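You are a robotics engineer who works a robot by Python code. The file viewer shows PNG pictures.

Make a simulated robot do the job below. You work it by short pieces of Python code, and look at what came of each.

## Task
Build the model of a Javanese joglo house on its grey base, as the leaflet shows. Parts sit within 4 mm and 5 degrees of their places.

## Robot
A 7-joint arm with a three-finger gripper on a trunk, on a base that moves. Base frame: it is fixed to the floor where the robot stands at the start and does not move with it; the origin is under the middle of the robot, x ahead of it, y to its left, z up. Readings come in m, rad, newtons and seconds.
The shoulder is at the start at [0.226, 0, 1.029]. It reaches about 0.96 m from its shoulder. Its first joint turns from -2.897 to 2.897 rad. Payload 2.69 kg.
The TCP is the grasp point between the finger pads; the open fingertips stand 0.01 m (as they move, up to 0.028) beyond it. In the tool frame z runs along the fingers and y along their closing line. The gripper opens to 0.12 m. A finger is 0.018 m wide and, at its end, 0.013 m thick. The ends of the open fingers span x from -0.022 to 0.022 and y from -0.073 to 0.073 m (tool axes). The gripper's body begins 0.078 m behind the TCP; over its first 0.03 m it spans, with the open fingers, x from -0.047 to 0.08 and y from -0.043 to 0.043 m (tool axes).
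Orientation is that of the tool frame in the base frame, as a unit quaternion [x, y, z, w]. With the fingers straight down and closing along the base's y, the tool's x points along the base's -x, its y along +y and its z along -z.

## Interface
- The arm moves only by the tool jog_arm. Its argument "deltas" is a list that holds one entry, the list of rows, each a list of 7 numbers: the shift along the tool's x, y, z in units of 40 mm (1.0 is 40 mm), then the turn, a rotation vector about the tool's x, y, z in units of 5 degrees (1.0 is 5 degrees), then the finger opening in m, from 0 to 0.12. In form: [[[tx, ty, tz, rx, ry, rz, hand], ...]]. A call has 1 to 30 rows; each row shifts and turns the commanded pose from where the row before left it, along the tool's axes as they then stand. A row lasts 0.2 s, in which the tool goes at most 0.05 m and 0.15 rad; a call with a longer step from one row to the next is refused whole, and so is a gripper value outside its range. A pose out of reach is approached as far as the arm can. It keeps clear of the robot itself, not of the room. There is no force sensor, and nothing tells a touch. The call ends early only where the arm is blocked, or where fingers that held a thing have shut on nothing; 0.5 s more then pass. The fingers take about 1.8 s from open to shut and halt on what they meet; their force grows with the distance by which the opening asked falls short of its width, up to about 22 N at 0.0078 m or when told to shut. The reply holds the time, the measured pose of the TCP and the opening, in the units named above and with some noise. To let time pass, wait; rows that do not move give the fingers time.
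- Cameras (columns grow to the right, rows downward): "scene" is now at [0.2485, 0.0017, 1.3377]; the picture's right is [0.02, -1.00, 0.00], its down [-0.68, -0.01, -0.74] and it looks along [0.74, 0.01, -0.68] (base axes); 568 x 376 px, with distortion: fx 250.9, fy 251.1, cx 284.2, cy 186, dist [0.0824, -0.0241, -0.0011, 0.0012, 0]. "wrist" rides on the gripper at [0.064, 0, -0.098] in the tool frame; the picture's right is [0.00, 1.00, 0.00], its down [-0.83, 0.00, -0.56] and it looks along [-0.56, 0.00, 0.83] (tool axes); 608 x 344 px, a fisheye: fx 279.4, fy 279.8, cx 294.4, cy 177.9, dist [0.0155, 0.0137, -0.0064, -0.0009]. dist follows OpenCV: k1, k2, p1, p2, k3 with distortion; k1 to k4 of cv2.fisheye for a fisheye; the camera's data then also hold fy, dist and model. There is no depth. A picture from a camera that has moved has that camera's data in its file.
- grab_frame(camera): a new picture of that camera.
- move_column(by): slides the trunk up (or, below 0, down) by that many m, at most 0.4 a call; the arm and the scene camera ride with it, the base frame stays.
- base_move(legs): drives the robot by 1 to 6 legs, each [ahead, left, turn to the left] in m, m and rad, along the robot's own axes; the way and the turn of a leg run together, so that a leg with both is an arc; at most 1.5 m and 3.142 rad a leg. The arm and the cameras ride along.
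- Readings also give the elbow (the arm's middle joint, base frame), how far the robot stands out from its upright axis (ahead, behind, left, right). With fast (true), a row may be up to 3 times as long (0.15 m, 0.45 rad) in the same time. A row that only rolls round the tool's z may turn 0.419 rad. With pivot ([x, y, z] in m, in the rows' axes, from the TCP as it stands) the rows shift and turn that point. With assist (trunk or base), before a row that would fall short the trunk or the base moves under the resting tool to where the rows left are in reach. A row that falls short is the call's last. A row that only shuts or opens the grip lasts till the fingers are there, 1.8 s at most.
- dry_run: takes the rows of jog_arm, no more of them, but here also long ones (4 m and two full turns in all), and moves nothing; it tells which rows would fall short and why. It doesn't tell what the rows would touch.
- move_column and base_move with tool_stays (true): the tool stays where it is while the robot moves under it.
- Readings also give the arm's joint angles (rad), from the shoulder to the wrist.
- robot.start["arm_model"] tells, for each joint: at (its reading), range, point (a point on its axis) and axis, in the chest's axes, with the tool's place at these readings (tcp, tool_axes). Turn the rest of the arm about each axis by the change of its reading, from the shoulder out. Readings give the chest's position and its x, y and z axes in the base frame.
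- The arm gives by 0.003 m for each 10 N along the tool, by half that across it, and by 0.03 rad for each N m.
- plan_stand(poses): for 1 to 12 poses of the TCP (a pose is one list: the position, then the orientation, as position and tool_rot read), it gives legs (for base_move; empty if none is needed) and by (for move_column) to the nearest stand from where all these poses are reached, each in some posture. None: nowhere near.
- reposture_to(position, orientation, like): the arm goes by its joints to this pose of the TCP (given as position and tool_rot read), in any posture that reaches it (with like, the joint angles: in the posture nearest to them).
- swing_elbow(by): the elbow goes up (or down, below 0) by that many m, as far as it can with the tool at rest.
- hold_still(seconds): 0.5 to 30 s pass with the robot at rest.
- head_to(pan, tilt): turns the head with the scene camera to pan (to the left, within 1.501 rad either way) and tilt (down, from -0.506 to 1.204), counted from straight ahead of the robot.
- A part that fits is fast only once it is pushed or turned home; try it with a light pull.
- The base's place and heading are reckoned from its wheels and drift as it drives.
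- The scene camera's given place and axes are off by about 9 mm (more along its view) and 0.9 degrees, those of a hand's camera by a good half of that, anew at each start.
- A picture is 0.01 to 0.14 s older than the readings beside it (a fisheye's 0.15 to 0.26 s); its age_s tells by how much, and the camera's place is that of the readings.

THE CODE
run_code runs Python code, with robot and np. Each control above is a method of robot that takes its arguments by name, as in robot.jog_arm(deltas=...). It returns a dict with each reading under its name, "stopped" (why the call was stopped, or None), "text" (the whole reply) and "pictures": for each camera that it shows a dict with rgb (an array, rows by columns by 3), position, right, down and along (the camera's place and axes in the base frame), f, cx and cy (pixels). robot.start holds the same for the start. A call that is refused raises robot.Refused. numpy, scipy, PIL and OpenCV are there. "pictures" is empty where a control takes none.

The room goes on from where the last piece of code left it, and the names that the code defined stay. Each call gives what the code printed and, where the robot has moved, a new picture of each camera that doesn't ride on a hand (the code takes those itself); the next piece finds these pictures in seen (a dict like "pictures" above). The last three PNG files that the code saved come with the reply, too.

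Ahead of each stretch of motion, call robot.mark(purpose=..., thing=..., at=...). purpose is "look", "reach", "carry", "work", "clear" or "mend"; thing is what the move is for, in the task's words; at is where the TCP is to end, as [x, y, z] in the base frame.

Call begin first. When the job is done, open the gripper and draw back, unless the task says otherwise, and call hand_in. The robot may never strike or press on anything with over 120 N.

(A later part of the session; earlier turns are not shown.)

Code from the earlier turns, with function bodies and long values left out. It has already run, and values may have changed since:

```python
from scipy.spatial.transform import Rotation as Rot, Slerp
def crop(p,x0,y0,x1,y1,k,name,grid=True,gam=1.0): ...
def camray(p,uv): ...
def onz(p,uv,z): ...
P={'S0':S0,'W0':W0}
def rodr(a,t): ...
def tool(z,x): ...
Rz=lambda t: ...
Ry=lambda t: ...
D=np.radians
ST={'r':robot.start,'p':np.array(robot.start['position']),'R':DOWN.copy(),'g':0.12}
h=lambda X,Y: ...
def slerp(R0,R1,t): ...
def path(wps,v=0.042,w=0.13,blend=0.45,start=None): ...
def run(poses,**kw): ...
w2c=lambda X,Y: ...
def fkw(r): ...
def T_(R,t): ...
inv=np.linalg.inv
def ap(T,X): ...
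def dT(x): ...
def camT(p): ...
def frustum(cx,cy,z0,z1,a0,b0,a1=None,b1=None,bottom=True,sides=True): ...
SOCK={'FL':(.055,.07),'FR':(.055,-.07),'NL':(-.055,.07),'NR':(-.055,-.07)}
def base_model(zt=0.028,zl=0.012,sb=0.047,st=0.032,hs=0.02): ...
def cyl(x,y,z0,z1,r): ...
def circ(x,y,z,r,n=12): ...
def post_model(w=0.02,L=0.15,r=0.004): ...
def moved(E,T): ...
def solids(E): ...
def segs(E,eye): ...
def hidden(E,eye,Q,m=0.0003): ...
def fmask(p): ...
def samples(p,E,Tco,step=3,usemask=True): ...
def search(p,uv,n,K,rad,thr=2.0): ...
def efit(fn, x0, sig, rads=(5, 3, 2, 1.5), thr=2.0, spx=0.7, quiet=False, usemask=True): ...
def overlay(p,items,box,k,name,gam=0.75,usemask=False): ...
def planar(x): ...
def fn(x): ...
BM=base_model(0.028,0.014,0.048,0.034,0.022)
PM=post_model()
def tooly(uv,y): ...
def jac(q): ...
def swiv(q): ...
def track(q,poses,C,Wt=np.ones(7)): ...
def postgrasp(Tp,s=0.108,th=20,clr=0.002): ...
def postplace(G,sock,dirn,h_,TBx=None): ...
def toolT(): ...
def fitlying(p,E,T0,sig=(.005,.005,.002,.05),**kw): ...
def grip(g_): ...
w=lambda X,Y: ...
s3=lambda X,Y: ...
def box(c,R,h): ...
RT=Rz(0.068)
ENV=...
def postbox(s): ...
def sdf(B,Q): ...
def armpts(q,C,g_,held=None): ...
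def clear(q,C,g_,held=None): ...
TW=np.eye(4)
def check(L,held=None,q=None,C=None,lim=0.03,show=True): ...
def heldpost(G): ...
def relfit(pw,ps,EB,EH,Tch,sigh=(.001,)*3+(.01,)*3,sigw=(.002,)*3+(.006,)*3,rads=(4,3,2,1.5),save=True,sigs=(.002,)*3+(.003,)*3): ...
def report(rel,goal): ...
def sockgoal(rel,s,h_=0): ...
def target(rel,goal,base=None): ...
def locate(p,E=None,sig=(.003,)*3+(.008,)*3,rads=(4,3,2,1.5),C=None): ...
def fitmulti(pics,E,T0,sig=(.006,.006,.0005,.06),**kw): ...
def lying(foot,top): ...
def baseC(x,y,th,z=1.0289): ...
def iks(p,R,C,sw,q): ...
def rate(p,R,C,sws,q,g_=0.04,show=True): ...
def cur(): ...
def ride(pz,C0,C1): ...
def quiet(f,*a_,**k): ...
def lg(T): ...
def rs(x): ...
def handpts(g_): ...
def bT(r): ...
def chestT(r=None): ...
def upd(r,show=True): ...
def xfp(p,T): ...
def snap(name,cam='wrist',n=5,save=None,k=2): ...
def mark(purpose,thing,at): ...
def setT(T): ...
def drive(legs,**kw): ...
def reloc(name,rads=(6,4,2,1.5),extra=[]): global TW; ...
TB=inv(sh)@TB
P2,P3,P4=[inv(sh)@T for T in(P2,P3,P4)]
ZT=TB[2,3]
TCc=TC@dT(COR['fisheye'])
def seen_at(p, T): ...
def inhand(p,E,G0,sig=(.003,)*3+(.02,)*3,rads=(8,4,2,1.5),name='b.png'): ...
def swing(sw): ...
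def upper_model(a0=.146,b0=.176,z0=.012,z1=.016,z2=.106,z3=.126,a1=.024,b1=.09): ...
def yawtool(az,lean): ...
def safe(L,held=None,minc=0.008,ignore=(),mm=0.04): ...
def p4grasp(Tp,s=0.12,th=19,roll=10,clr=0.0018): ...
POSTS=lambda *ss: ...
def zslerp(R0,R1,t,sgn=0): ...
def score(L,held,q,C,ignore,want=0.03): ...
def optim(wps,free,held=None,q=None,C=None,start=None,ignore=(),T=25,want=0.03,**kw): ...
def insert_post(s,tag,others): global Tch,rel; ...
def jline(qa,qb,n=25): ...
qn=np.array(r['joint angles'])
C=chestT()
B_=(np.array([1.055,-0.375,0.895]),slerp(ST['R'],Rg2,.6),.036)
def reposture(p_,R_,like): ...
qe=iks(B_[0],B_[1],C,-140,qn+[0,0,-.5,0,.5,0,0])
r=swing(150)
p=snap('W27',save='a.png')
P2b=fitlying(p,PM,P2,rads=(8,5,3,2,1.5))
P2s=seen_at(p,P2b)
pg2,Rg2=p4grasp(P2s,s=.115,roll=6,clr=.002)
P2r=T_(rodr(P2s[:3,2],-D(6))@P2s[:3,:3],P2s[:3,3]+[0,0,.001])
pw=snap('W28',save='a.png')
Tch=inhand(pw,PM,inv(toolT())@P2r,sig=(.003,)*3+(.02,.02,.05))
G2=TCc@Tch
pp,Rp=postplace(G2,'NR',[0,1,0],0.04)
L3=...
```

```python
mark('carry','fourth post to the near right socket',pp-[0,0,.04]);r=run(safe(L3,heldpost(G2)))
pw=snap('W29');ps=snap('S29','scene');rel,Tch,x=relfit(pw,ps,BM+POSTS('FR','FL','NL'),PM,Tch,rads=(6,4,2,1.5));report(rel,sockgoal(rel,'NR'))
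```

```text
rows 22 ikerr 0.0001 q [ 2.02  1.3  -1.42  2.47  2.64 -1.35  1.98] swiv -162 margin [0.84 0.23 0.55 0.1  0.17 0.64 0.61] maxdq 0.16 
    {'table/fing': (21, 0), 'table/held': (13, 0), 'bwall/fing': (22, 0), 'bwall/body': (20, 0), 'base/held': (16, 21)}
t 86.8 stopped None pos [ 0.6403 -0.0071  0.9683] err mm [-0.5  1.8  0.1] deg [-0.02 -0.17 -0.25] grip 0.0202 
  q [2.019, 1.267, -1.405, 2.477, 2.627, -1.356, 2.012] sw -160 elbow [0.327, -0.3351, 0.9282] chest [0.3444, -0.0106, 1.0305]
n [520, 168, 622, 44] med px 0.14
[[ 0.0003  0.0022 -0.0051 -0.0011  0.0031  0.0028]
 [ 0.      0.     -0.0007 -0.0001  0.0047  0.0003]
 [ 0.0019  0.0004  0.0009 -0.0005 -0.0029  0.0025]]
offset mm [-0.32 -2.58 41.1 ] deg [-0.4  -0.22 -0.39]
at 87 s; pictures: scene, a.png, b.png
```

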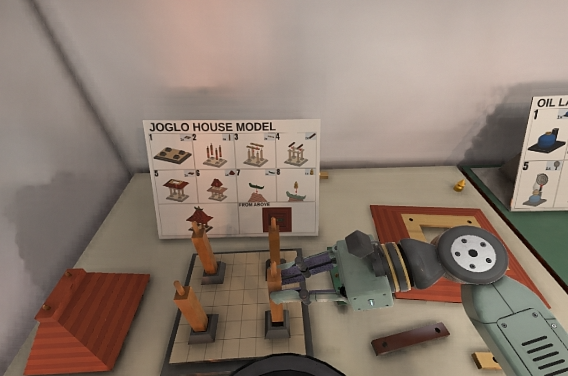

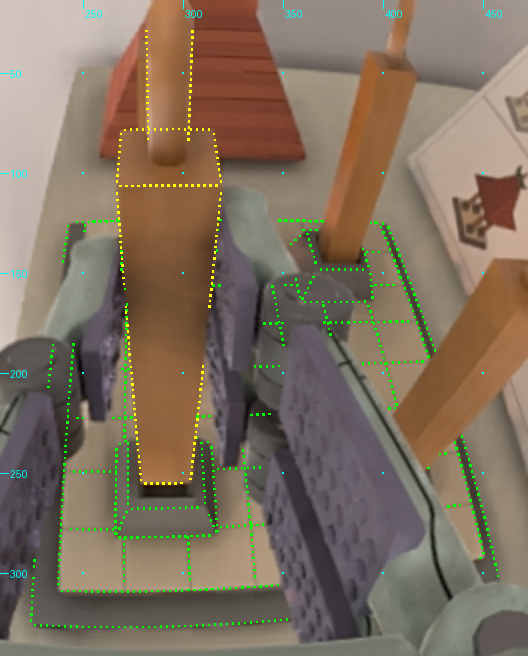

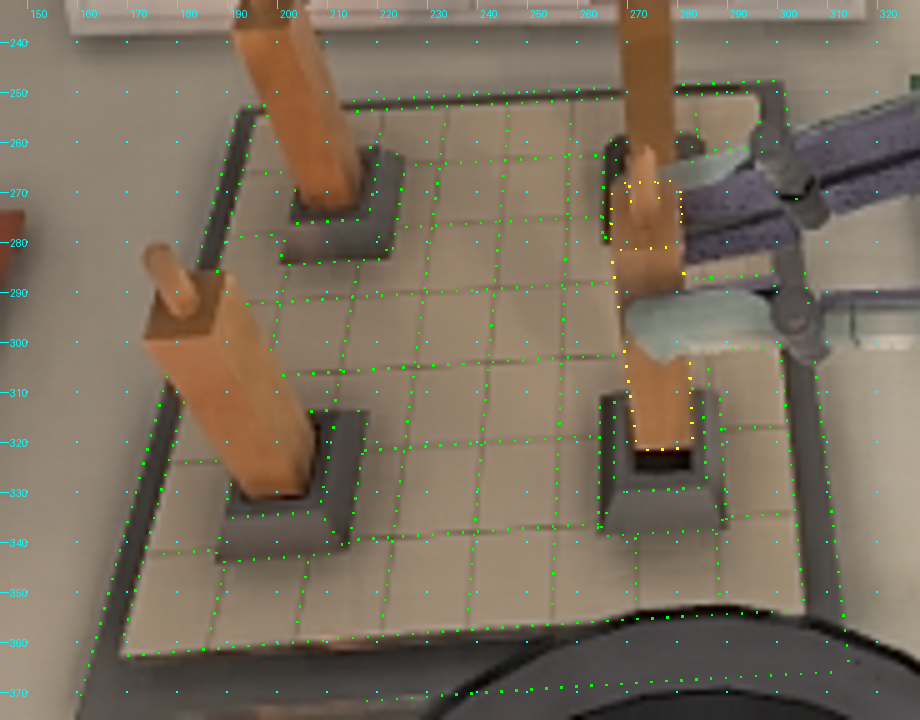

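```python
insert_post('NR','30',('FR','FL','NL'))
```

```text
rows 3 ikerr 0.0000 q [ 2.02  1.25 -1.46  2.47  2.59 -1.36  1.99] swiv -161 margin [0.84 0.9  1.11 0.1  0.24 0.64 1.  ] maxdq 0.03 
    {}
t 87.7 stopped None pos [ 0.641  -0.0072  0.954 ] err mm [-0.6 -0.1  0. ] deg [ 0.11  0.09 -0.09] grip 0.0202 
  q [2.023, 1.248, -1.456, 2.471, 2.592, -1.361, 1.995] sw -160 elbow [0.3288, -0.3366, 0.9203] chest [0.3443, -0.0106, 1.0305]
offset mm [ 0.84  0.37 26.5 ] deg [0.12 0.24 0.31]
rows 6 ikerr 0.0000 q [ 2.06  1.22 -1.55  2.47  2.51 -1.37  1.95] swiv -160 margin [0.8  0.92 1.01 0.09 0.28 0.63 1.01] maxdq 0.02 
    {}
t 89.2 stopped None pos [ 0.6399 -0.0071  0.9283] err mm [-0.2  0.2  3.8] deg [ 0.98 -0.13  0.37] grip 0.0202 
  q [2.058, 1.208, -1.546, 2.466, 2.525, -1.377, 1.944] sw -160 elbow [0.3184, -0.3272, 0.903] chest [0.3443, -0.0112, 1.0298]
offset mm [ 0.44  0.8  -0.11] deg [ 0.29 -0.27  0.13]
at 89 s; pictures: scene, a.png, b.png
```

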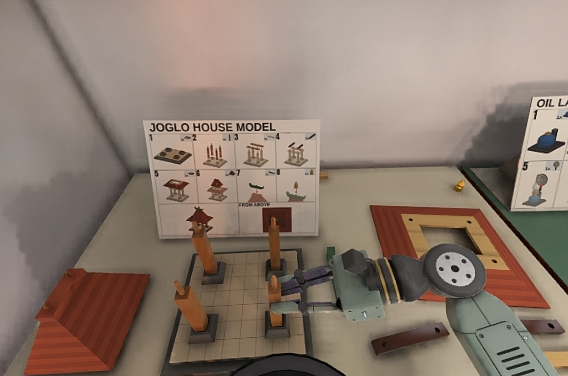

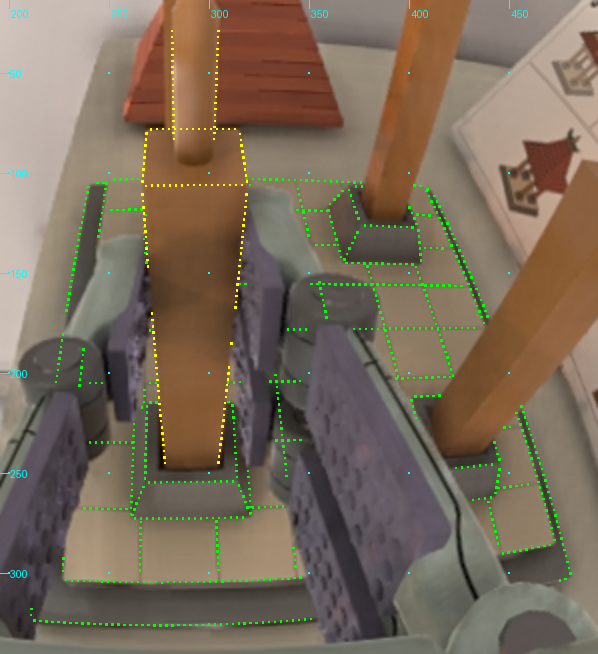

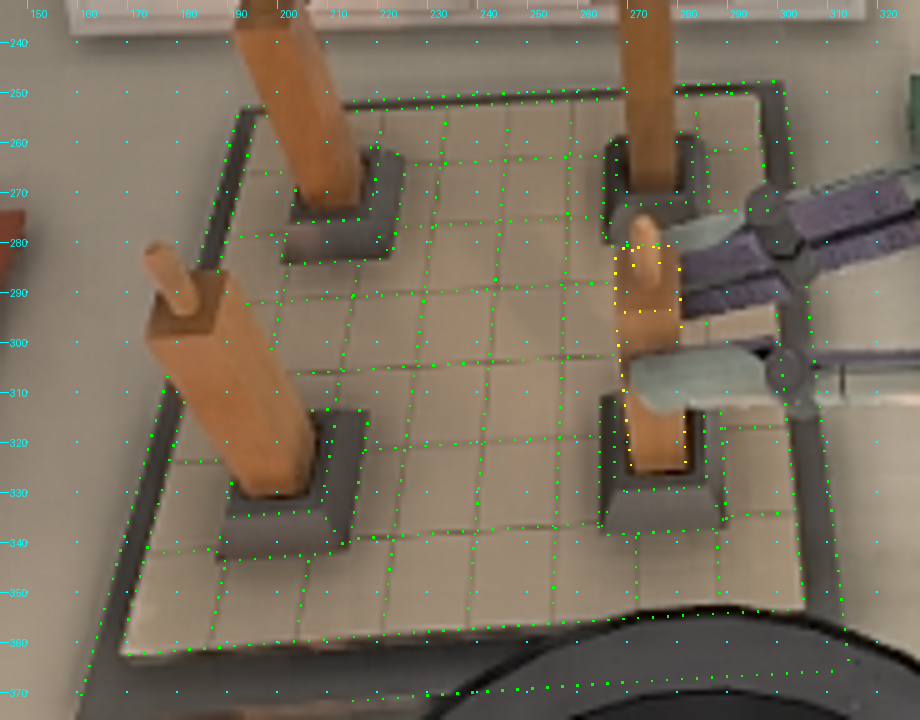

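```python
def beam_model(L,hs,w=.02,t=.014,r=.0048): return frustum(0,0,0,t,w,L)+circ(0,hs,t,r)+circ(0,-hs,t,r)
def fitshape(pics,mf,x0,sig,rads=(5,3,2,1.5),show=(),**kw):
    n=len(x0);fn=lambda x:[(P[k],mf(*x[3:n]),inv(camT(P[k])@dT(x[n+6*i:n+6+6*i]))@planar([x[0],x[1],ZT,x[2]])) for i,k in enumerate(pics)]
    x,sd=efit(fn,np.r_[x0,np.zeros(6*len(pics))],np.r_[sig,np.tile([.0015]*3+[.003]*3,len(pics))],rads=rads,**kw);print(x[:n],'\n',sd[:n]);o=fn(x)
    for i,nm in show:overlay(o[i][0],[o[i][1:]],None,None,nm)
    return planar([x[0],x[1],ZT,x[2]]),x[3:n]
TY1,_=fitshape(['S1','S14','W5','W6','W9'],lambda L,w_,t,r:beam_model(L,.07,w_,t,r),[.612,-.447,.06,.2,.02,.014,.0048],[.005,.005,.05,.005,.002,.002,.001],show=[(1,'a.png')])
TD1,_=fitshape(['S1','S14','W1','W5','W9'],lambda L,w_,t,r:beam_model(L,.055,w_,t,r),[.634,-.242,.264,.146,.02,.014,.0048],[.005,.005,.05,.005,.002,.002,.001],show=[(4,'b.png')],usemask=False)
TY2,_=fitshape(['W2','W3','W4','W19','W22'],lambda L,w_,t,r:beam_model(L,.07,w_,t,r),[1.105,-.03,.075,.2,.02,.014,.0048],[.005,.005,.05,.005,.002,.002,.001],show=[(2,'c.png')])
```

```text
n [118, 92, 79, 78, 76] med px 0.13
[ 0.6107 -0.4432  0.061   0.2003  0.0223  0.0134  0.0045] 
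 [0.0011 0.0015 0.0023 0.0009 0.0002 0.0004 0.0002]
n [82, 103, 116, 103, 106] med px 0.10
[ 0.6334 -0.2397  0.269   0.1479  0.0217  0.0132  0.0041] 
 [0.001  0.0011 0.0022 0.0006 0.0002 0.0003 0.0001]
n [74, 94, 124, 83, 54] med px 0.13
[ 1.1064 -0.0296  0.0611  0.1994  0.0219  0.0138  0.0045] 
 [0.0011 0.001  0.0031 0.0006 0.0003 0.0002 0.0002]
at 89 s; pictures: a.png, b.png, c.png
```

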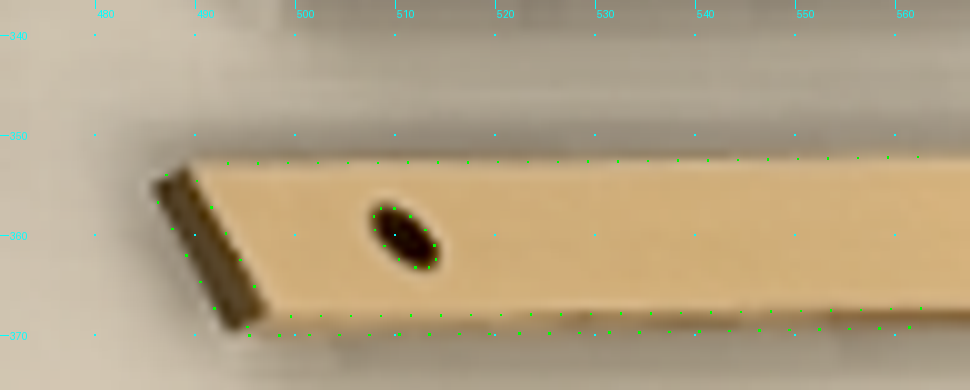

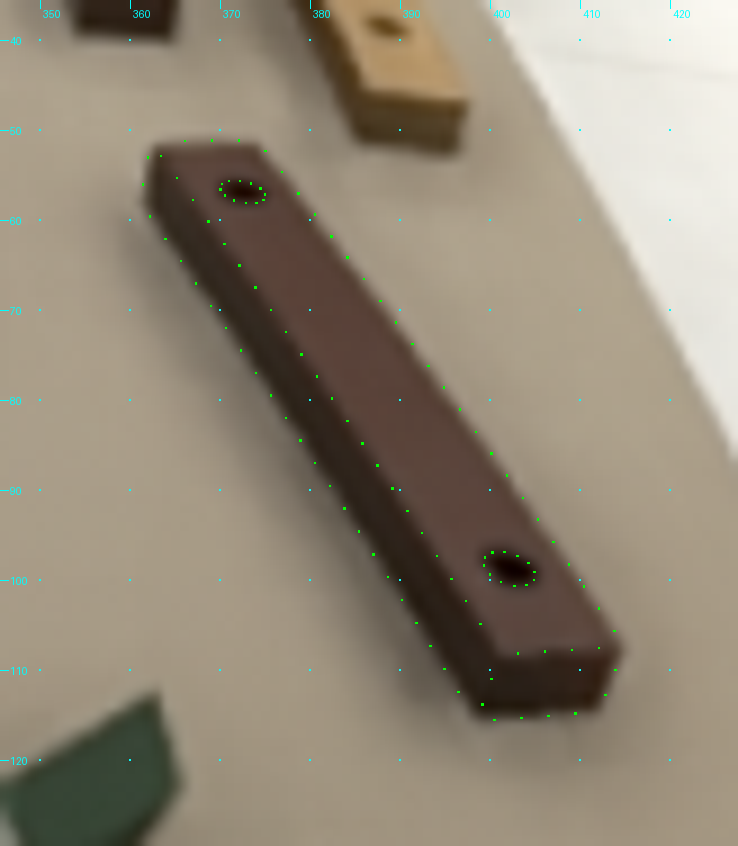

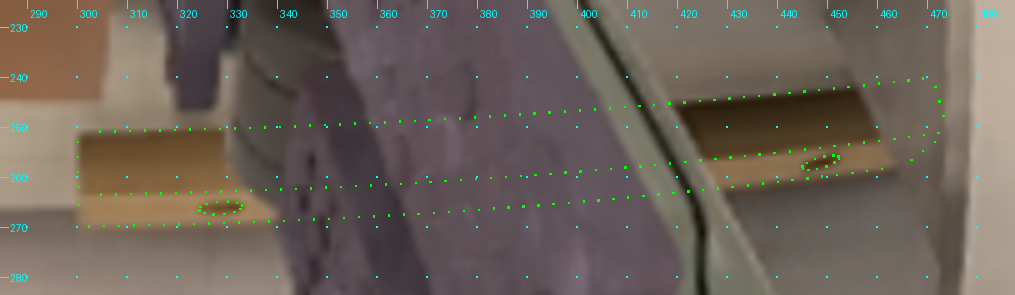

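```python
def rect(a_,b_,z,inner=False):
    Q=[np.array([i*a_/2,j*b_/2,z]) for i,j in[(1,1),(-1,1),(-1,-1),(1,-1)]];return [('e',Q[i],Q[(i+1)%4],[-(Q[i]+Q[(i+1)%4])*[1,1,0] if inner else np.array([0,0,1.])]) for i in range(4)]
def lower_model(a0=.274,b0=.304,z1=.003,z2=.039,a1=.146,b1=.176,ai=.074,bi=.104,t=.008,r=.0048):
    E=frustum(0,0,z1,z2,a0,b0,a1,b1)[:-1]+rect(ai,bi,z2)+rect(ai,bi,z2-t,True)
    for x_,y_ in SOCK.values():E+=circ(x_,y_,z2,r)
    return E
TL,lp=fitshape(['S1','S14','W2','W5','W27','W3'],lower_model,[.845,-.3935,-.012,.274,.304,.003,.039,.146,.176,.074,.104,.008,.0048],[.005,.005,.05]+[.004]*8+[.003,.001],show=[(1,'a.png'),(2,'b.png')])
crop(P['W2'],0,40,160,200,6,'c.png',gam=.8)
```

```text
n [293, 411, 398, 240, 279, 190] med px 0.14
[ 0.845  -0.3896 -0.0114  0.2759  0.3044  0.0034  0.04    0.1485  0.1801  0.0807  0.1106  0.008   0.0046] 
 [0.0008 0.0009 0.0014 0.0005 0.0005 0.0009 0.0008 0.0003 0.0004 0.0003 0.0004 0.0002 0.0001]
at 89 s; pictures: a.png, b.png, c.png
```

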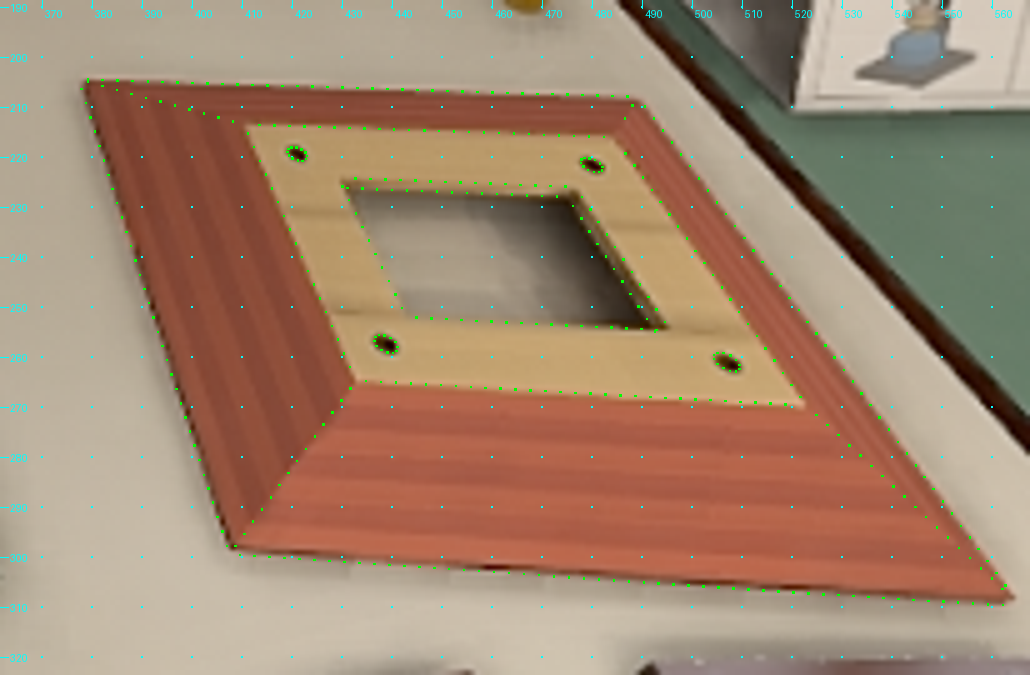

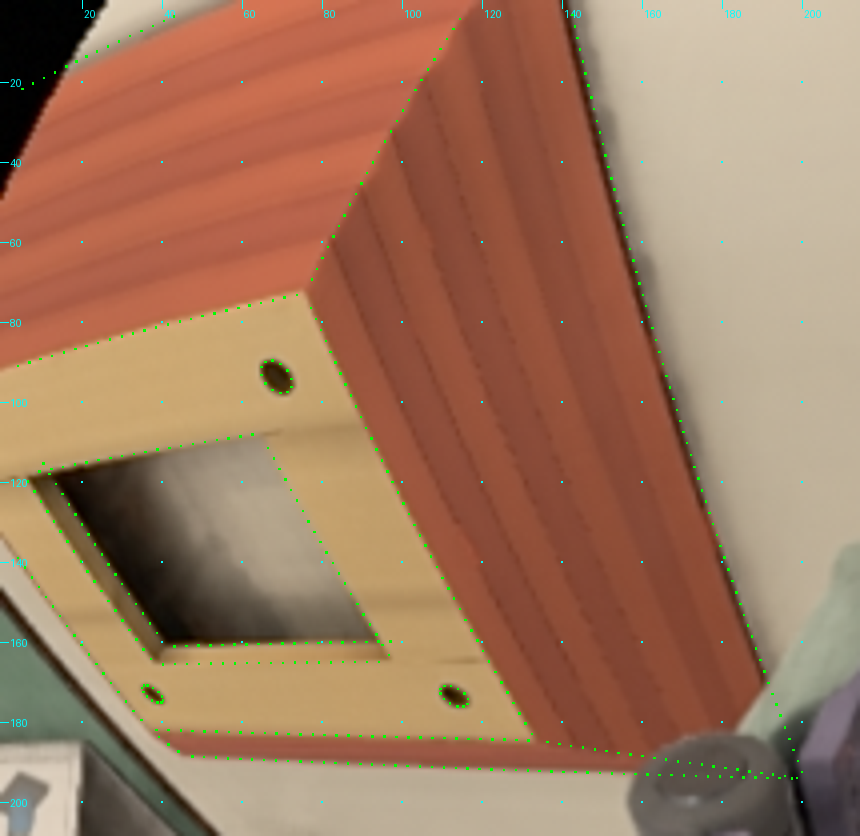

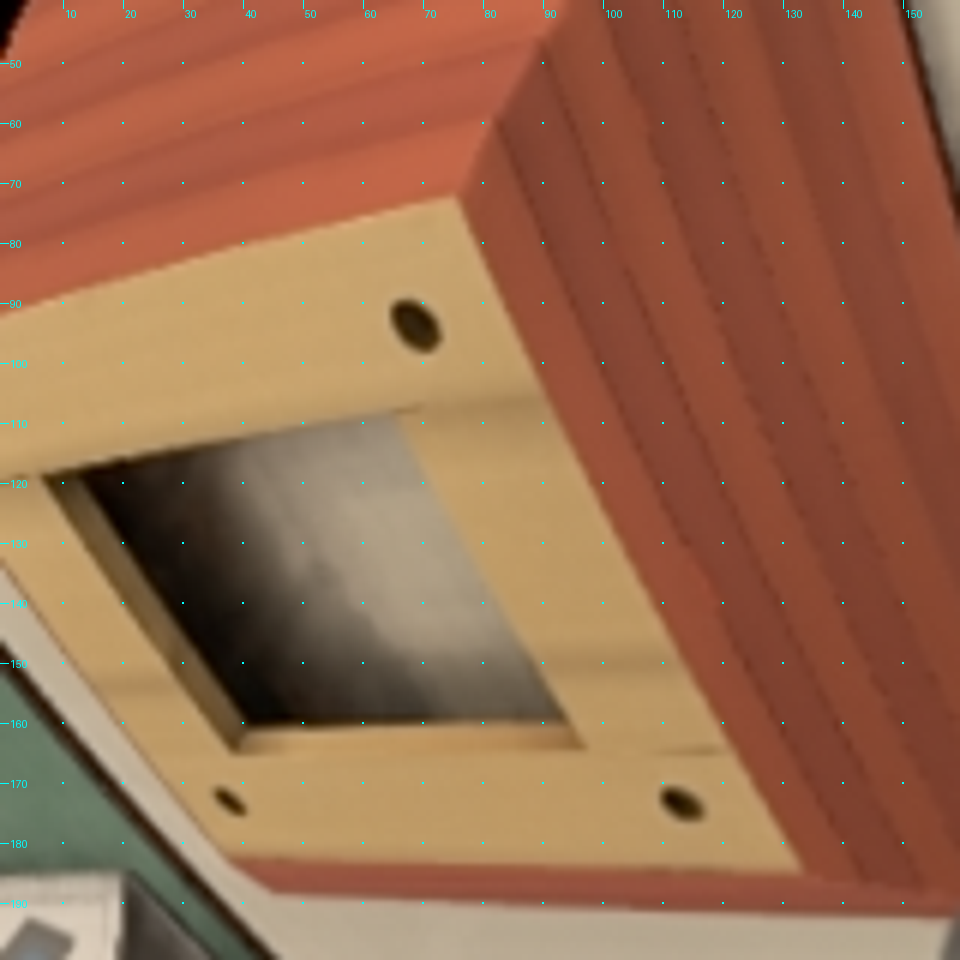

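```python
YM=beam_model(.2,.07,.022,.014,.0045);DM=beam_model(.148,.055,.022,.014,.0045);LM=lower_model(.275,.305,.003,.04,.149,.18,.0805,.1105,.008,.0045);ENV['NR']=postbox('NR')
def beamgrasp(T,dirn,off=0,th=0,roll=0,clr=.002):
    ax=T[:3,1]*np.sign(T[:3,1]@dirn);t=D(th);R_=tool(-ax*np.sin(t)+[0,0,-np.cos(t)],ax)
    p_=T[:3,3]+ax*(off+.024*np.sin(t));p_[2]=T[2,3]+clr+.028*np.cos(t)+.022*abs(np.sin(t))
    c_=T[:3,3]+ax*off+[0,0,.007];Q=rodr(ax*np.sign(ax[1]),-D(roll));return c_+Q@(p_-c_),Q@R_
def heldbeam(G,L): return [(*ap(G,[0,s,.007]),.013,'held') for s in np.linspace(-L/2+.008,L/2-.008,9)]
kwY=dict(off=.028,th=14,roll=5,clr=.0015);pgy,Rgy=beamgrasp(TY2,[0,-1,0],**kwY)
p0,R0=ST['p']+[0,0,.0033],ST['R']
L1=optim([(p0-R0[:,2]*0.06+[0,0,.005],R0,.045),((0.80,-0.17,0.96),zslerp(R0,Rgy,.45,-1),.04),((1.03,-0.19,0.89),zslerp(R0,Rgy,.9,-1),.036),(pgy+[-.012,-.035,.05],Rgy,.034),(pgy+[-.003,-.004,.03],Rgy,.034)],[1,2],start=(p0,R0,.045),want=.04,T=30,ignore=('NR/fing',));q1=check(L1,lim=.05)
print(np.round(track(ST['r']['joint angles'],L1,chestT())[:,:7],2)[::3])
```

```text
optim 322 98.6 58.2 [array([ 0.854, -0.141,  0.931]), array([ 0.978, -0.174,  0.863])]
rows 31 ikerr 0.0001 q [ 0.68  1.44 -1.23  1.08  1.5  -1.65 -1.27] swiv -159 margin [0.8  0.72 1.05 0.12 0.27 0.29 1.06] maxdq 0.14 
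    {'NR/fing': (9, 0), 'table/elbow': (39, 16), 'leaf/fing': (40, 19), 'table/fing': (32, 30), 'leaf/body': (35, 28), 'bwall/fing': (7, 30), 'bwall/body': (10, 30), 'bwall/wrist': (19, 30), 'leaf/wrist': (31, 30), 'bwall/cam': (35, 30), 'bwall/fore': (28, 30), 'leaf/fore': (32, 30)}
[[ 2.06  1.23 -1.51  2.44  2.55 -1.41  1.94]
 [ 1.93  1.22 -1.36  2.25  2.52 -1.53  1.72]
 [ 1.77  1.18 -1.26  2.11  2.37 -1.57  1.41]
 [ 1.64  1.15 -1.18  1.99  2.23 -1.59  1.05]
 [ 1.52  1.13 -1.12  1.86  2.11 -1.62  0.66]
 [ 1.41  1.12 -1.08  1.74  2.02 -1.66  0.24]
 [ 1.32  1.14 -1.06  1.63  1.94 -1.7  -0.18]
 [ 1.24  1.16 -1.05  1.53  1.85 -1.72 -0.59]
 [ 1.13  1.22 -1.06  1.43  1.74 -1.7  -0.98]
 [ 0.89  1.37 -1.14  1.24  1.6  -1.69 -1.21]
 [ 0.68  1.44 -1.23  1.08  1.5  -1.65 -1.27]]
at 89 s; pictures: none, as the robot has not moved
```

```python
ENV['beams']=box([.635,-.36,ZT+.007],RT,[.05,.2,.007]);ENV['ridge']=box([.75,-.115,ZT+.015],Rz(.11),[.07,.012,.015])
mark('clear','fourth post',p0);run([(p0,R0,0.0),(p0,R0,0.045)]);mark('reach','long beam behind the leaflet',pgy);swing(-178)
L1=path([(p0-R0[:,2]*0.06+[0,0,.005],R0,.045),((0.84,-0.15,0.95),zslerp(R0,Rgy,.45,-1),.04),((1.0,-0.18,0.88),zslerp(R0,Rgy,.9,-1),.036),(pgy+[-.016,-.035,.05],Rgy,.034),(pgy+[-.004,-.004,.03],Rgy,.034)],w=.14)
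L1=optim([(p0-R0[:,2]*0.06+[0,0,.005],R0,.045),((0.84,-0.15,0.95),zslerp(R0,Rgy,.45,-1),.04),((1.0,-0.18,0.88),zslerp(R0,Rgy,.9,-1),.036),(pgy+[-.016,-.035,.05],Rgy,.034),(pgy+[-.004,-.004,.03],Rgy,.034)],[1,2],want=.04,T=15,ignore=('NR/fing',),w=.142)
check(L1,lim=.08);run(safe(L1,minc=.005))
p=snap('W31',save='a.png');TY2b=fitlying(p,YM,TY2,rads=(8,5,3,2,1.5));overlay(p,[(YM,inv(camT(p))@TY2b)],None,None,'b.png');print(beamgrasp(seen_at(p,TY2b),[0,-1,0],**kwY)[0]-pgy);snap('S31','scene');
```

```text
t 90.1 stopped None pos [ 0.6406 -0.0074  0.9285] err mm [ 0.5 -0.1  0.7] deg [ 0.11 -0.13  0.19] grip 0.0452 
  q [2.051, 1.215, -1.538, 2.47, 2.52, -1.375, 1.951] sw -160 elbow [0.318, -0.3265, 0.9052] chest [0.344, -0.01, 1.0309]
by 0.09985036579936545
t 91.1 stopped None pos [ 0.6404 -0.0074  0.9284] err mm [ 0.3 -0.1  0.6] deg [-0.19 -0.07  0.23] grip 0.0452 
  q [2.046, 1.511, -1.628, 2.471, 2.702, -1.227, 1.695] sw -178 elbow [0.3099, -0.3464, 1.0039] chest [0.3442, -0.0094, 1.0272]
optim 118 62.8 59.1 [array([ 0.864, -0.172,  0.873]), array([ 0.987, -0.18 ,  0.843])]
rows 28 ikerr 0.0001 q [ 0.71  1.52 -1.36  1.08  1.63 -1.58 -1.27] swiv -168 margin [0.79 0.64 0.96 0.13 0.11 0.36 1.31] maxdq 0.14 
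    {'base/fing': (79, 0), 'FR/fing': (64, 0), 'NR/fing': (9, 0), 'ridge/fing': (50, 8), 'table/fing': (32, 27), 'leaf/fing': (52, 13), 'low2/body': (65, 17), 'low/fing': (49, 15), 'low2/fing': (71, 14), 'low/body': (79, 17), 'low2/cam': (70, 20), 'leaf/body': (33, 25), 'bwall/fing': (8, 27), 'bwall/body': (11, 27), 'leaf/wrist': (30, 27), 'bwall/cam': (36, 27), 'bwall/wrist': (20, 27), 'bwall/fore': (29, 27), 'leaf/fore': (32, 27), 'strut/fing': (67, 27), 'strut2/fing': (69, 27), 'strut2/body': (52, 27), 'NR/upper': (74, 27)}
rows 28 ikerr 0.0001 q [ 0.71  1.52 -1.36  1.08  1.63 -1.58 -1.27] swiv -168 margin [0.79 0.64 0.96 0.13 0.11 0.36 1.31] maxdq 0.14 
    {'NR/fing': (9, 0), 'bwall/fing': (8, 27), 'bwall/body': (11, 27), 'bwall/wrist': (20, 27), 'bwall/fore': (29, 27)}
t 97.1 stopped None pos [ 1.1014 -0.0681  0.841 ] err mm [-0.7 -0.6 -0.6] deg [-0.    0.    0.06] grip 0.0332 
  q [0.702, 1.482, -1.306, 1.087, 1.573, -1.607, -1.265] sw -164 elbow [0.7429, -0.2162, 1.0085] chest [0.3436, -0.012, 1.0313]
n [280] med px 0.25
d [-0.0001  0.0057 -0.0021 -0.0027] sd [0.     0.0001 0.0002 0.0007]
[ 0.0008  0.0049 -0.0023]
at 97 s; pictures: scene, a.png, b.png
```

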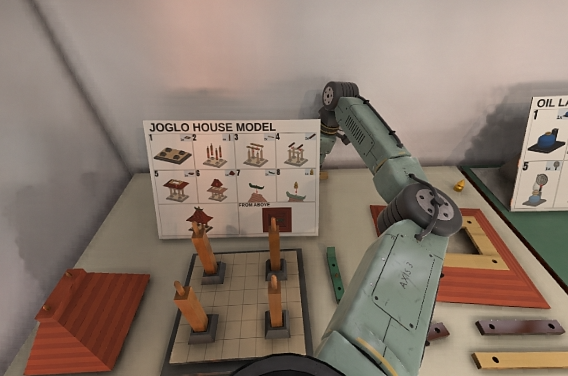

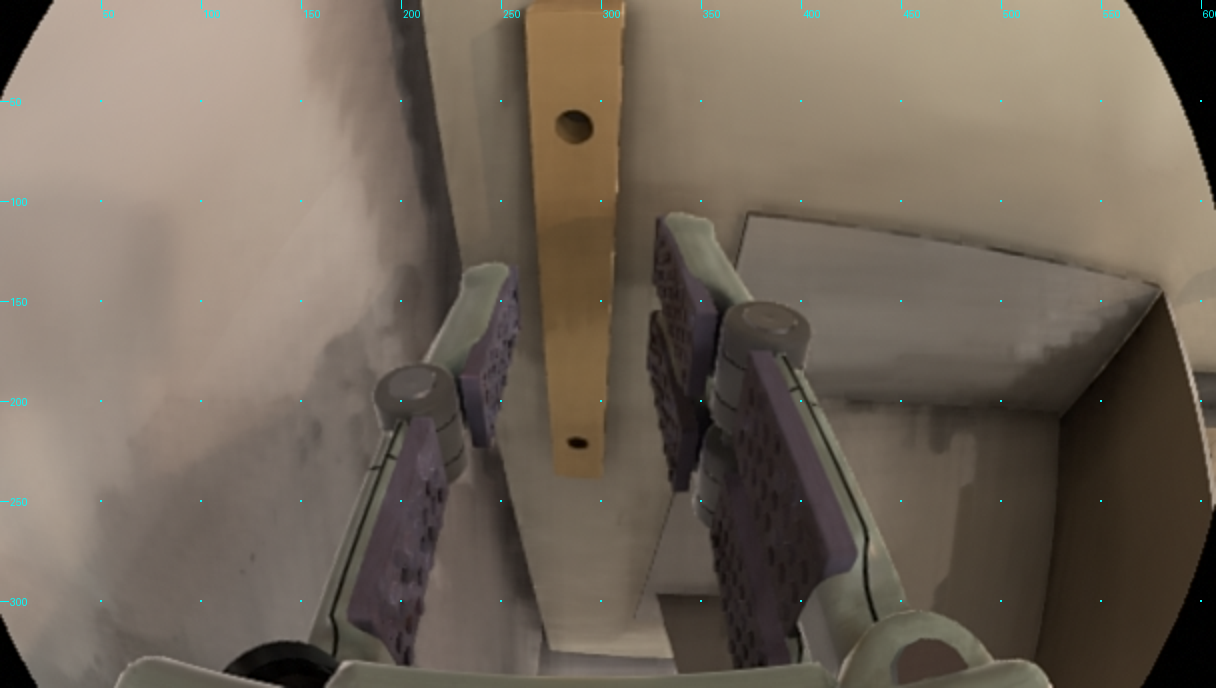

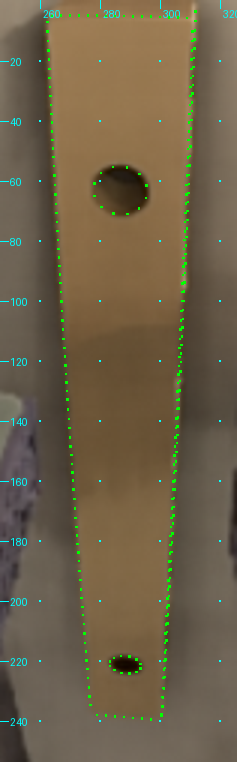

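```python
reloc('S31',extra=POSTS(*SOCK),rads=(3,2,1.5))
def level(T,off=(0,0,0)):
    c_=ap(T,off);R_=Rz(np.arctan2(-T[0,1],T[1,1]));return T_(R_,c_-R_@np.array(off,float))
Tch=inhand(p,YM,TCc@inv(camT(p))@TY2b,rads=(3,2,1.5));TYs=level(toolT()@TCc@Tch,(0,-.028,.014));print(lg(TYs))
pgy,Rgy=beamgrasp(TYs,[0,-1,0],**kwY);print(pgy)
run(safe(path([(pgy+[-.001,0,.018],Rgy,None),(pgy,Rgy,None)],v=.014),minc=.0));grip(0.0)
pw=snap('W32',save='a.png');Tch=inhand(pw,YM,inv(toolT())@TYs@T_(Ry(-D(5)),[0,0,.001]),sig=(.003,)*3+(.02,.05,.02));GY=TCc@Tch;print(GY)
```

```text
n [685] med px 0.12
reloc [ 0.0002  0.0003 -0.0002  0.      0.0003  0.0002 -0.0003 -0.0001  0.0001] [0.0007 0.0009 0.0014]
base in world [ 0.2222 -0.0071  0.      0.      0.      0.0014]
n [279] med px 0.19
inhand [ 0.0001 -0.0005  0.0008 -0.009  -0.0204 -0.0013] [0.0001 0.0002 0.0003 0.0027 0.006  0.0007]
[ 1.1073 -0.025   0.7765  0.      0.      0.0551]
[ 1.1068 -0.0589  0.8104]
rows 5 ikerr 0.0000 q [ 0.68  1.44 -1.33  1.07  1.55 -1.56 -1.27] swiv -164 margin [2.17 0.69 1.24 1.03 1.29 0.41 1.74] maxdq 0.01 
    {'table/fing': (1, 4), 'bwall/fing': (3, 4), 'bwall/body': (6, 4), 'bwall/wrist': (15, 4), 'bwall/fore': (24, 4), 'leaf/wrist': (23, 3), 'leaf/fore': (23, 2)}
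t 98.4 stopped None pos [ 1.106  -0.0599  0.8153] err mm [-0.8 -1.   4.9] deg [-0.13 -0.09 -0.28] grip 0.0332 
  q [0.682, 1.44, -1.316, 1.075, 1.538, -1.573, -1.262] sw -164 elbow [0.7433, -0.2131, 0.9913] chest [0.3451, -0.0113, 1.0316]
t 99.2 stopped None pos [ 1.106  -0.0596  0.8135] err mm [-0.8 -0.7  3.1] deg [-0.3   0.23 -0.25] grip 0.0223 
  q [0.679, 1.442, -1.318, 1.072, 1.538, -1.576, -1.26] sw -164 elbow [0.7441, -0.2118, 0.9941] chest [0.3452, -0.0113, 1.0313]
n [204] med px 0.17
inhand [-0.0002 -0.0012 -0.003   0.0057  0.0518  0.014 ] [0.0004 0.0003 0.0003 0.0023 0.0314 0.0007]
[[-0.0012 -0.9716 -0.2364 -0.0229]
 [-0.9986  0.0139 -0.0518  0.0008]
 [ 0.0536  0.236  -0.9703  0.0428]
 [ 0.      0.      0.      1.    ]]
at 99 s; pictures: scene, a.png, b.png
```

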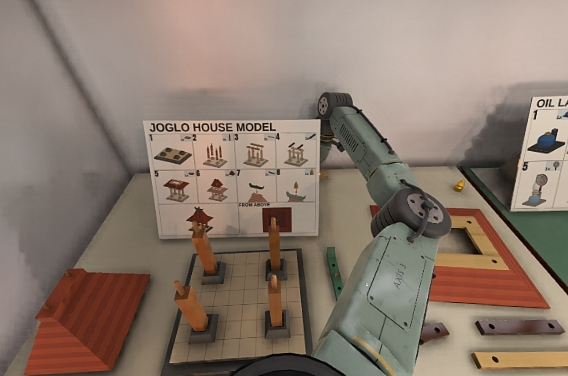

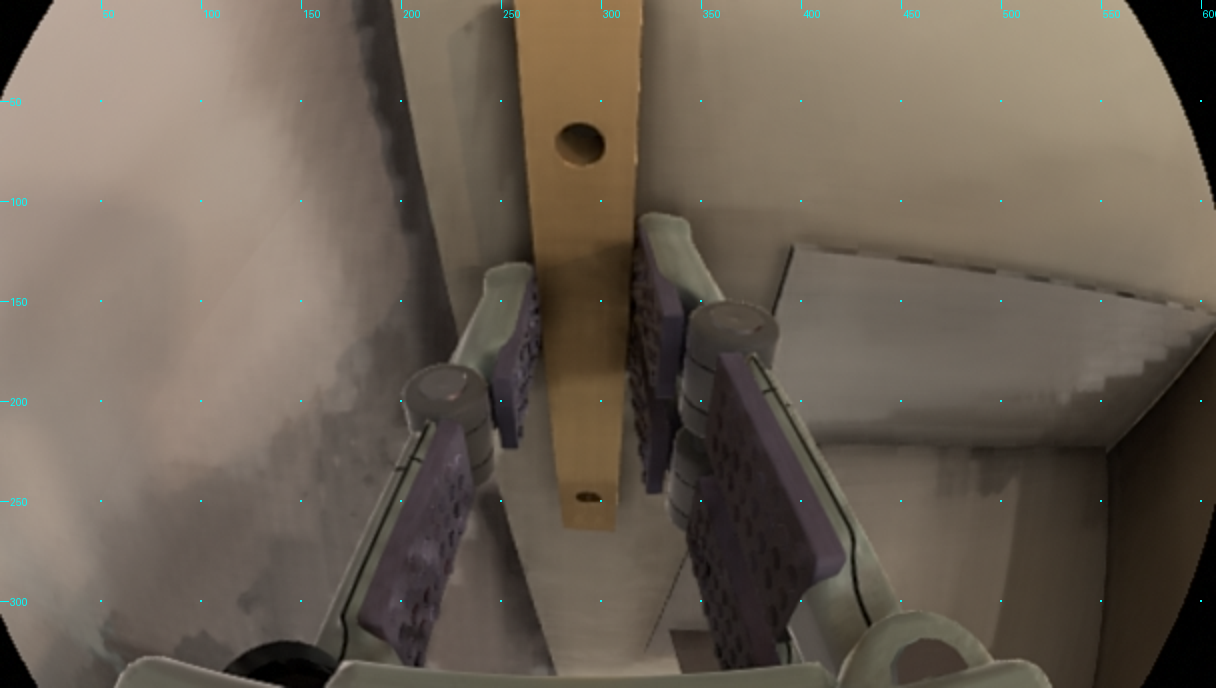

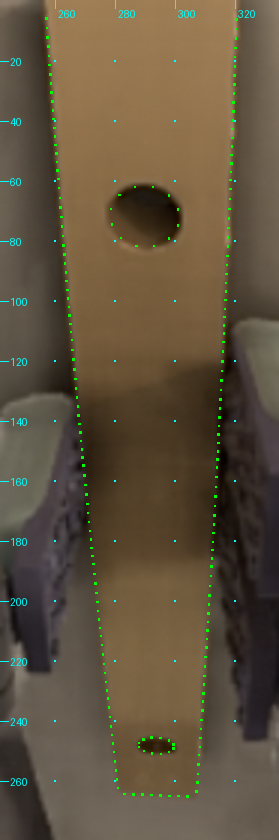

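```python
Tp=inv(TCc)@G2;Tp=inv(Tp)
def onplane(p,Toc,uv,axis,val):
    d_=camray(p,uv)@Toc[:3,:3].T;o=Toc[:3,3];return np.squeeze(o+d_*((val-o[axis])/d_[:,axis])[:,None])
print(onplane(P['W28'],Tp,[w(577,18),w(600,18),w(566,43),w(610,43)],0,0))
crop(P['W28'],270,0,320,60,12,'c.png')
def postT(s,t): return T_(np.eye(3),[*SOCK[s],.038])@T_(Rot.from_rotvec([t[0],t[1],0]).as_matrix(),[0,0,0])@T_(np.eye(3),[0,0,-.01])
def postsmodel(TT): return sum([moved(PM,postT(s,TT[s])) for s in SOCK],[])
TT={s:np.zeros(2) for s in SOCK}
def fitposts(pics,show=True):
    def fn(x):
        E=BM+postsmodel({s:x[2*i:2*i+2] for i,s in enumerate(SOCK)});return [(P[k],E,inv(camT(P[k])@dT(x[8+6*i:14+6*i]))@TB) for i,k in enumerate(pics)]
    x,sd=efit(fn,np.zeros(8+6*len(pics)),np.r_[[.015]*8,np.tile([.003]*3+[.005]*3,len(pics))],rads=(5,3,2,1.5));T={s:x[2*i:2*i+2] for i,s in enumerate(SOCK)}
    for i,s in enumerate(SOCK):print(s,'tip offset mm',np.round((ap(postT(s,T[s]),[0,0,.183])[:2]-SOCK[s])*1e3,2),np.round(sd[2*i:2*i+2]*173,2))
    for o,nm in zip(fn(x),'ab'):overlay(o[0],[o[1:]],None,None,nm+'.png')
    return T
fitposts(['S26']);TT=fitposts(['S31'])
```

```text
[[ 0.      0.002   0.1847]
 [ 0.     -0.0018  0.1848]
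 [ 0.      0.0038  0.1801]
 [ 0.     -0.0036  0.1802]]
n [758] med px 0.12
FL tip offset mm [0.13 0.83] [0.65 0.88]
FR tip offset mm [1.09 0.21] [0.59 1.07]
NL tip offset mm [0.39 0.66] [0.61 0.65]
NR tip offset mm [ 0.86 -5.53] [0.72 0.9 ]
n [882] med px 0.11
FL tip offset mm [-0.03  0.59] [0.64 0.87]
FR tip offset mm [ 1.29 -0.05] [0.57 0.96]
NL tip offset mm [0.35 0.42] [0.59 0.62]
NR tip offset mm [0.96 0.27] [0.54 0.72]
at 99 s; pictures: c.png, a.png
```

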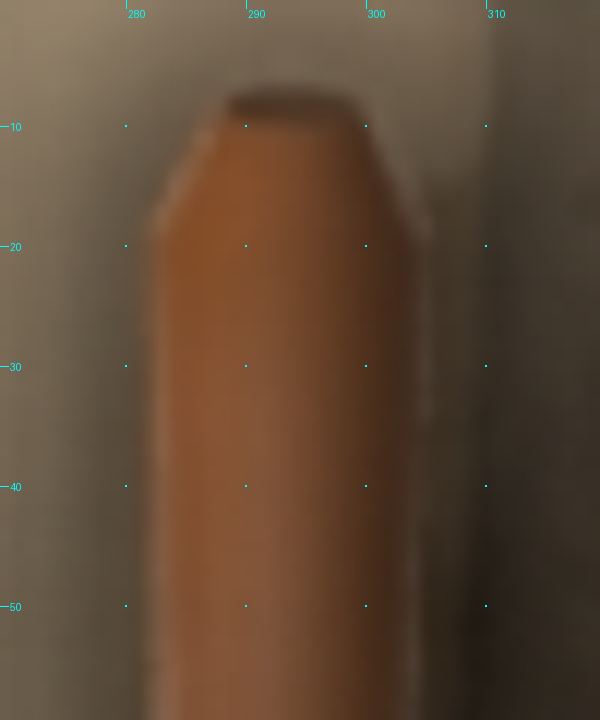

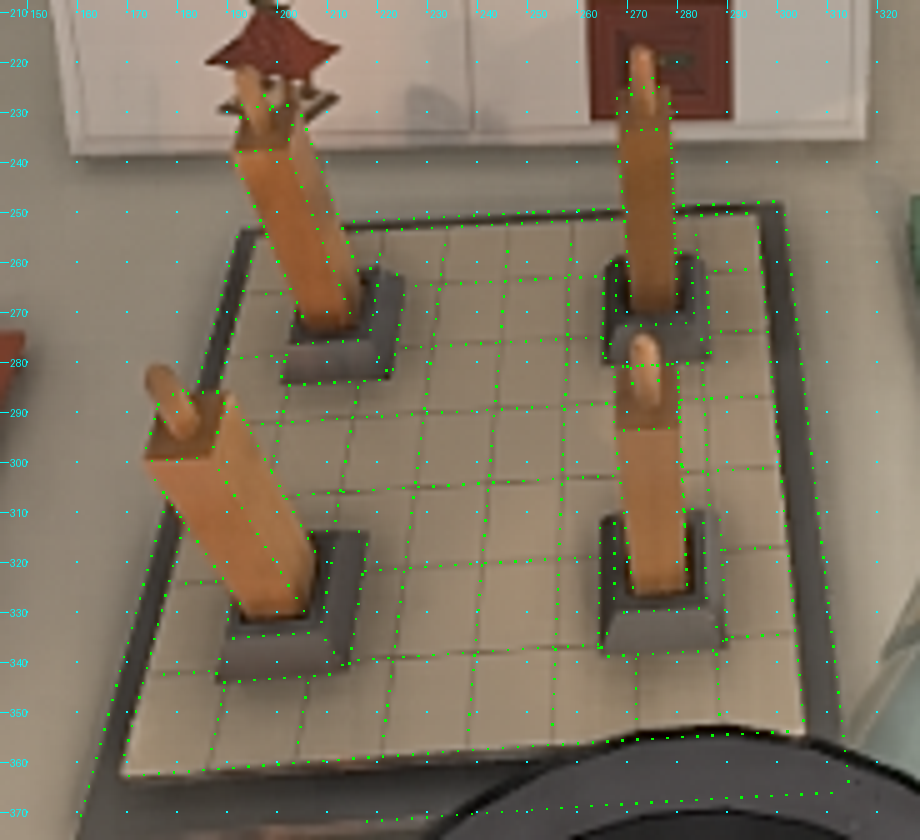

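```python
GY=GY@T_(np.eye(3),[0,0,.014])@T_(Ry(-.05),[0,0,0])@T_(np.eye(3),[0,0,-.014])
def place(G,goal): T=TB@goal@inv(G);return T[:3,3],T[:3,:3]
def gl(x_,y_,z_,yaw=0): return T_(Rz(yaw),[x_,y_,z_])
pp,Rp=place(GY,gl(.055,0,.229))
L=optim([(pgy+[-.004,-.005,.04],Rgy,0),((1.085,-0.20,0.93),Rgy,0),((0.93,-0.20,1.06),slerp(Rgy,Rp,.6),0),(pp+[0.01,-.03,.04],Rp,0),(pp,Rp,0)],[1,2],heldbeam(GY,.2),want=.035,T=20);check(L,heldbeam(GY,.2),lim=.05)
mark('carry','long beam onto the far posts',pp-[0,0,.051]);run(safe(L,heldbeam(GY,.2),minc=.002))
pw=snap('W33',save='c.png');ps=snap('S33','scene');Tch=inhand(pw,YM,GY,sig=(.002,)*3+(.02,.01,.02),rads=(5,3,2,1.5));print(TCc@Tch)
HOUSE=BM+postsmodel(TT)
rel,Tch,x=relfit(pw,ps,HOUSE,YM,Tch,rads=(6,4,2,1.5),sigw=(.003,)*3+(.008,)*3);report(rel,gl(.055,0,.178))
```

```text
optim 235 130.2 75.5 [array([ 1.036, -0.206,  0.932]), array([ 0.928, -0.288,  0.963])]
rows 22 ikerr 0.0001 q [ 1.13  1.84 -0.95  2.2   2.27 -1.64 -0.37] swiv -179 margin [1.29 0.32 1.26 0.36 0.58 0.25 1.52] maxdq 0.14 
    {'table/fing': (16, 0), 'table/held': (5, 0), 'bwall/fing': (11, 0), 'bwall/body': (8, 0), 'bwall/cam': (33, 0), 'bwall/wrist': (16, 0), 'bwall/held': (29, 0), 'bwall/fore': (26, 0), 'leaf/body': (29, 2), 'leaf/wrist': (24, 0), 'leaf/fore': (25, 0), 'strut/held': (37, 1), 'strut2/body': (48, 0), 'strut2/held': (36, 2), 'leaf/held': (35, 11), 'FR/held': (8, 21), 'FR/fing': (27, 21), 'FL/held': (8, 21)}
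rows 22 ikerr 0.0001 q [ 1.13  1.84 -0.95  2.2   2.27 -1.64 -0.37] swiv -179 margin [1.29 0.32 1.26 0.36 0.58 0.25 1.52] maxdq 0.14 
    {'table/fing': (16, 0), 'table/held': (5, 0), 'bwall/fing': (11, 0), 'bwall/body': (8, 0), 'bwall/wrist': (16, 0), 'bwall/held': (29, 0), 'bwall/fore': (26, 0), 'leaf/body': (29, 2), 'leaf/wrist': (24, 0), 'leaf/fore': (25, 0), 'FR/held': (8, 21), 'FR/fing': (27, 21), 'FL/held': (8, 21)}
t 104.0 stopped None pos [0.7447 0.0615 1.0427] err mm [-1.   0.9 -0.3] deg [-0.25 -0.12  0.22] grip 0.0223 
  q [1.143, 1.864, -0.96, 2.204, 2.276, -1.628, -0.382] sw 179 elbow [0.6108, -0.3104, 1.1524] chest [0.3453, -0.0107, 1.031]
n [207] med px 0.18
inhand [-0.      0.0002 -0.0002  0.0036  0.0026  0.0004] [0.0001 0.0003 0.0002 0.0021 0.0098 0.0007]
[[-0.0128 -0.9725 -0.2326 -0.0231]
 [-0.9999  0.0142 -0.0045  0.0001]
 [ 0.0077  0.2326 -0.9726  0.0431]
 [ 0.      0.      0.      1.    ]]
n [712, 200, 876, 117] med px 0.14
[[-0.0011 -0.0029 -0.0047  0.0019  0.0011  0.0027]
 [-0.0001  0.0011 -0.0007  0.0002  0.0083  0.0006]
 [ 0.0009 -0.0008  0.0004 -0.0021 -0.001   0.0011]]
offset mm [ 1.32 -1.93 51.38] deg [-0.04  0.67  0.21]
at 104 s; pictures: scene, c.png, a.png, b.png
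```

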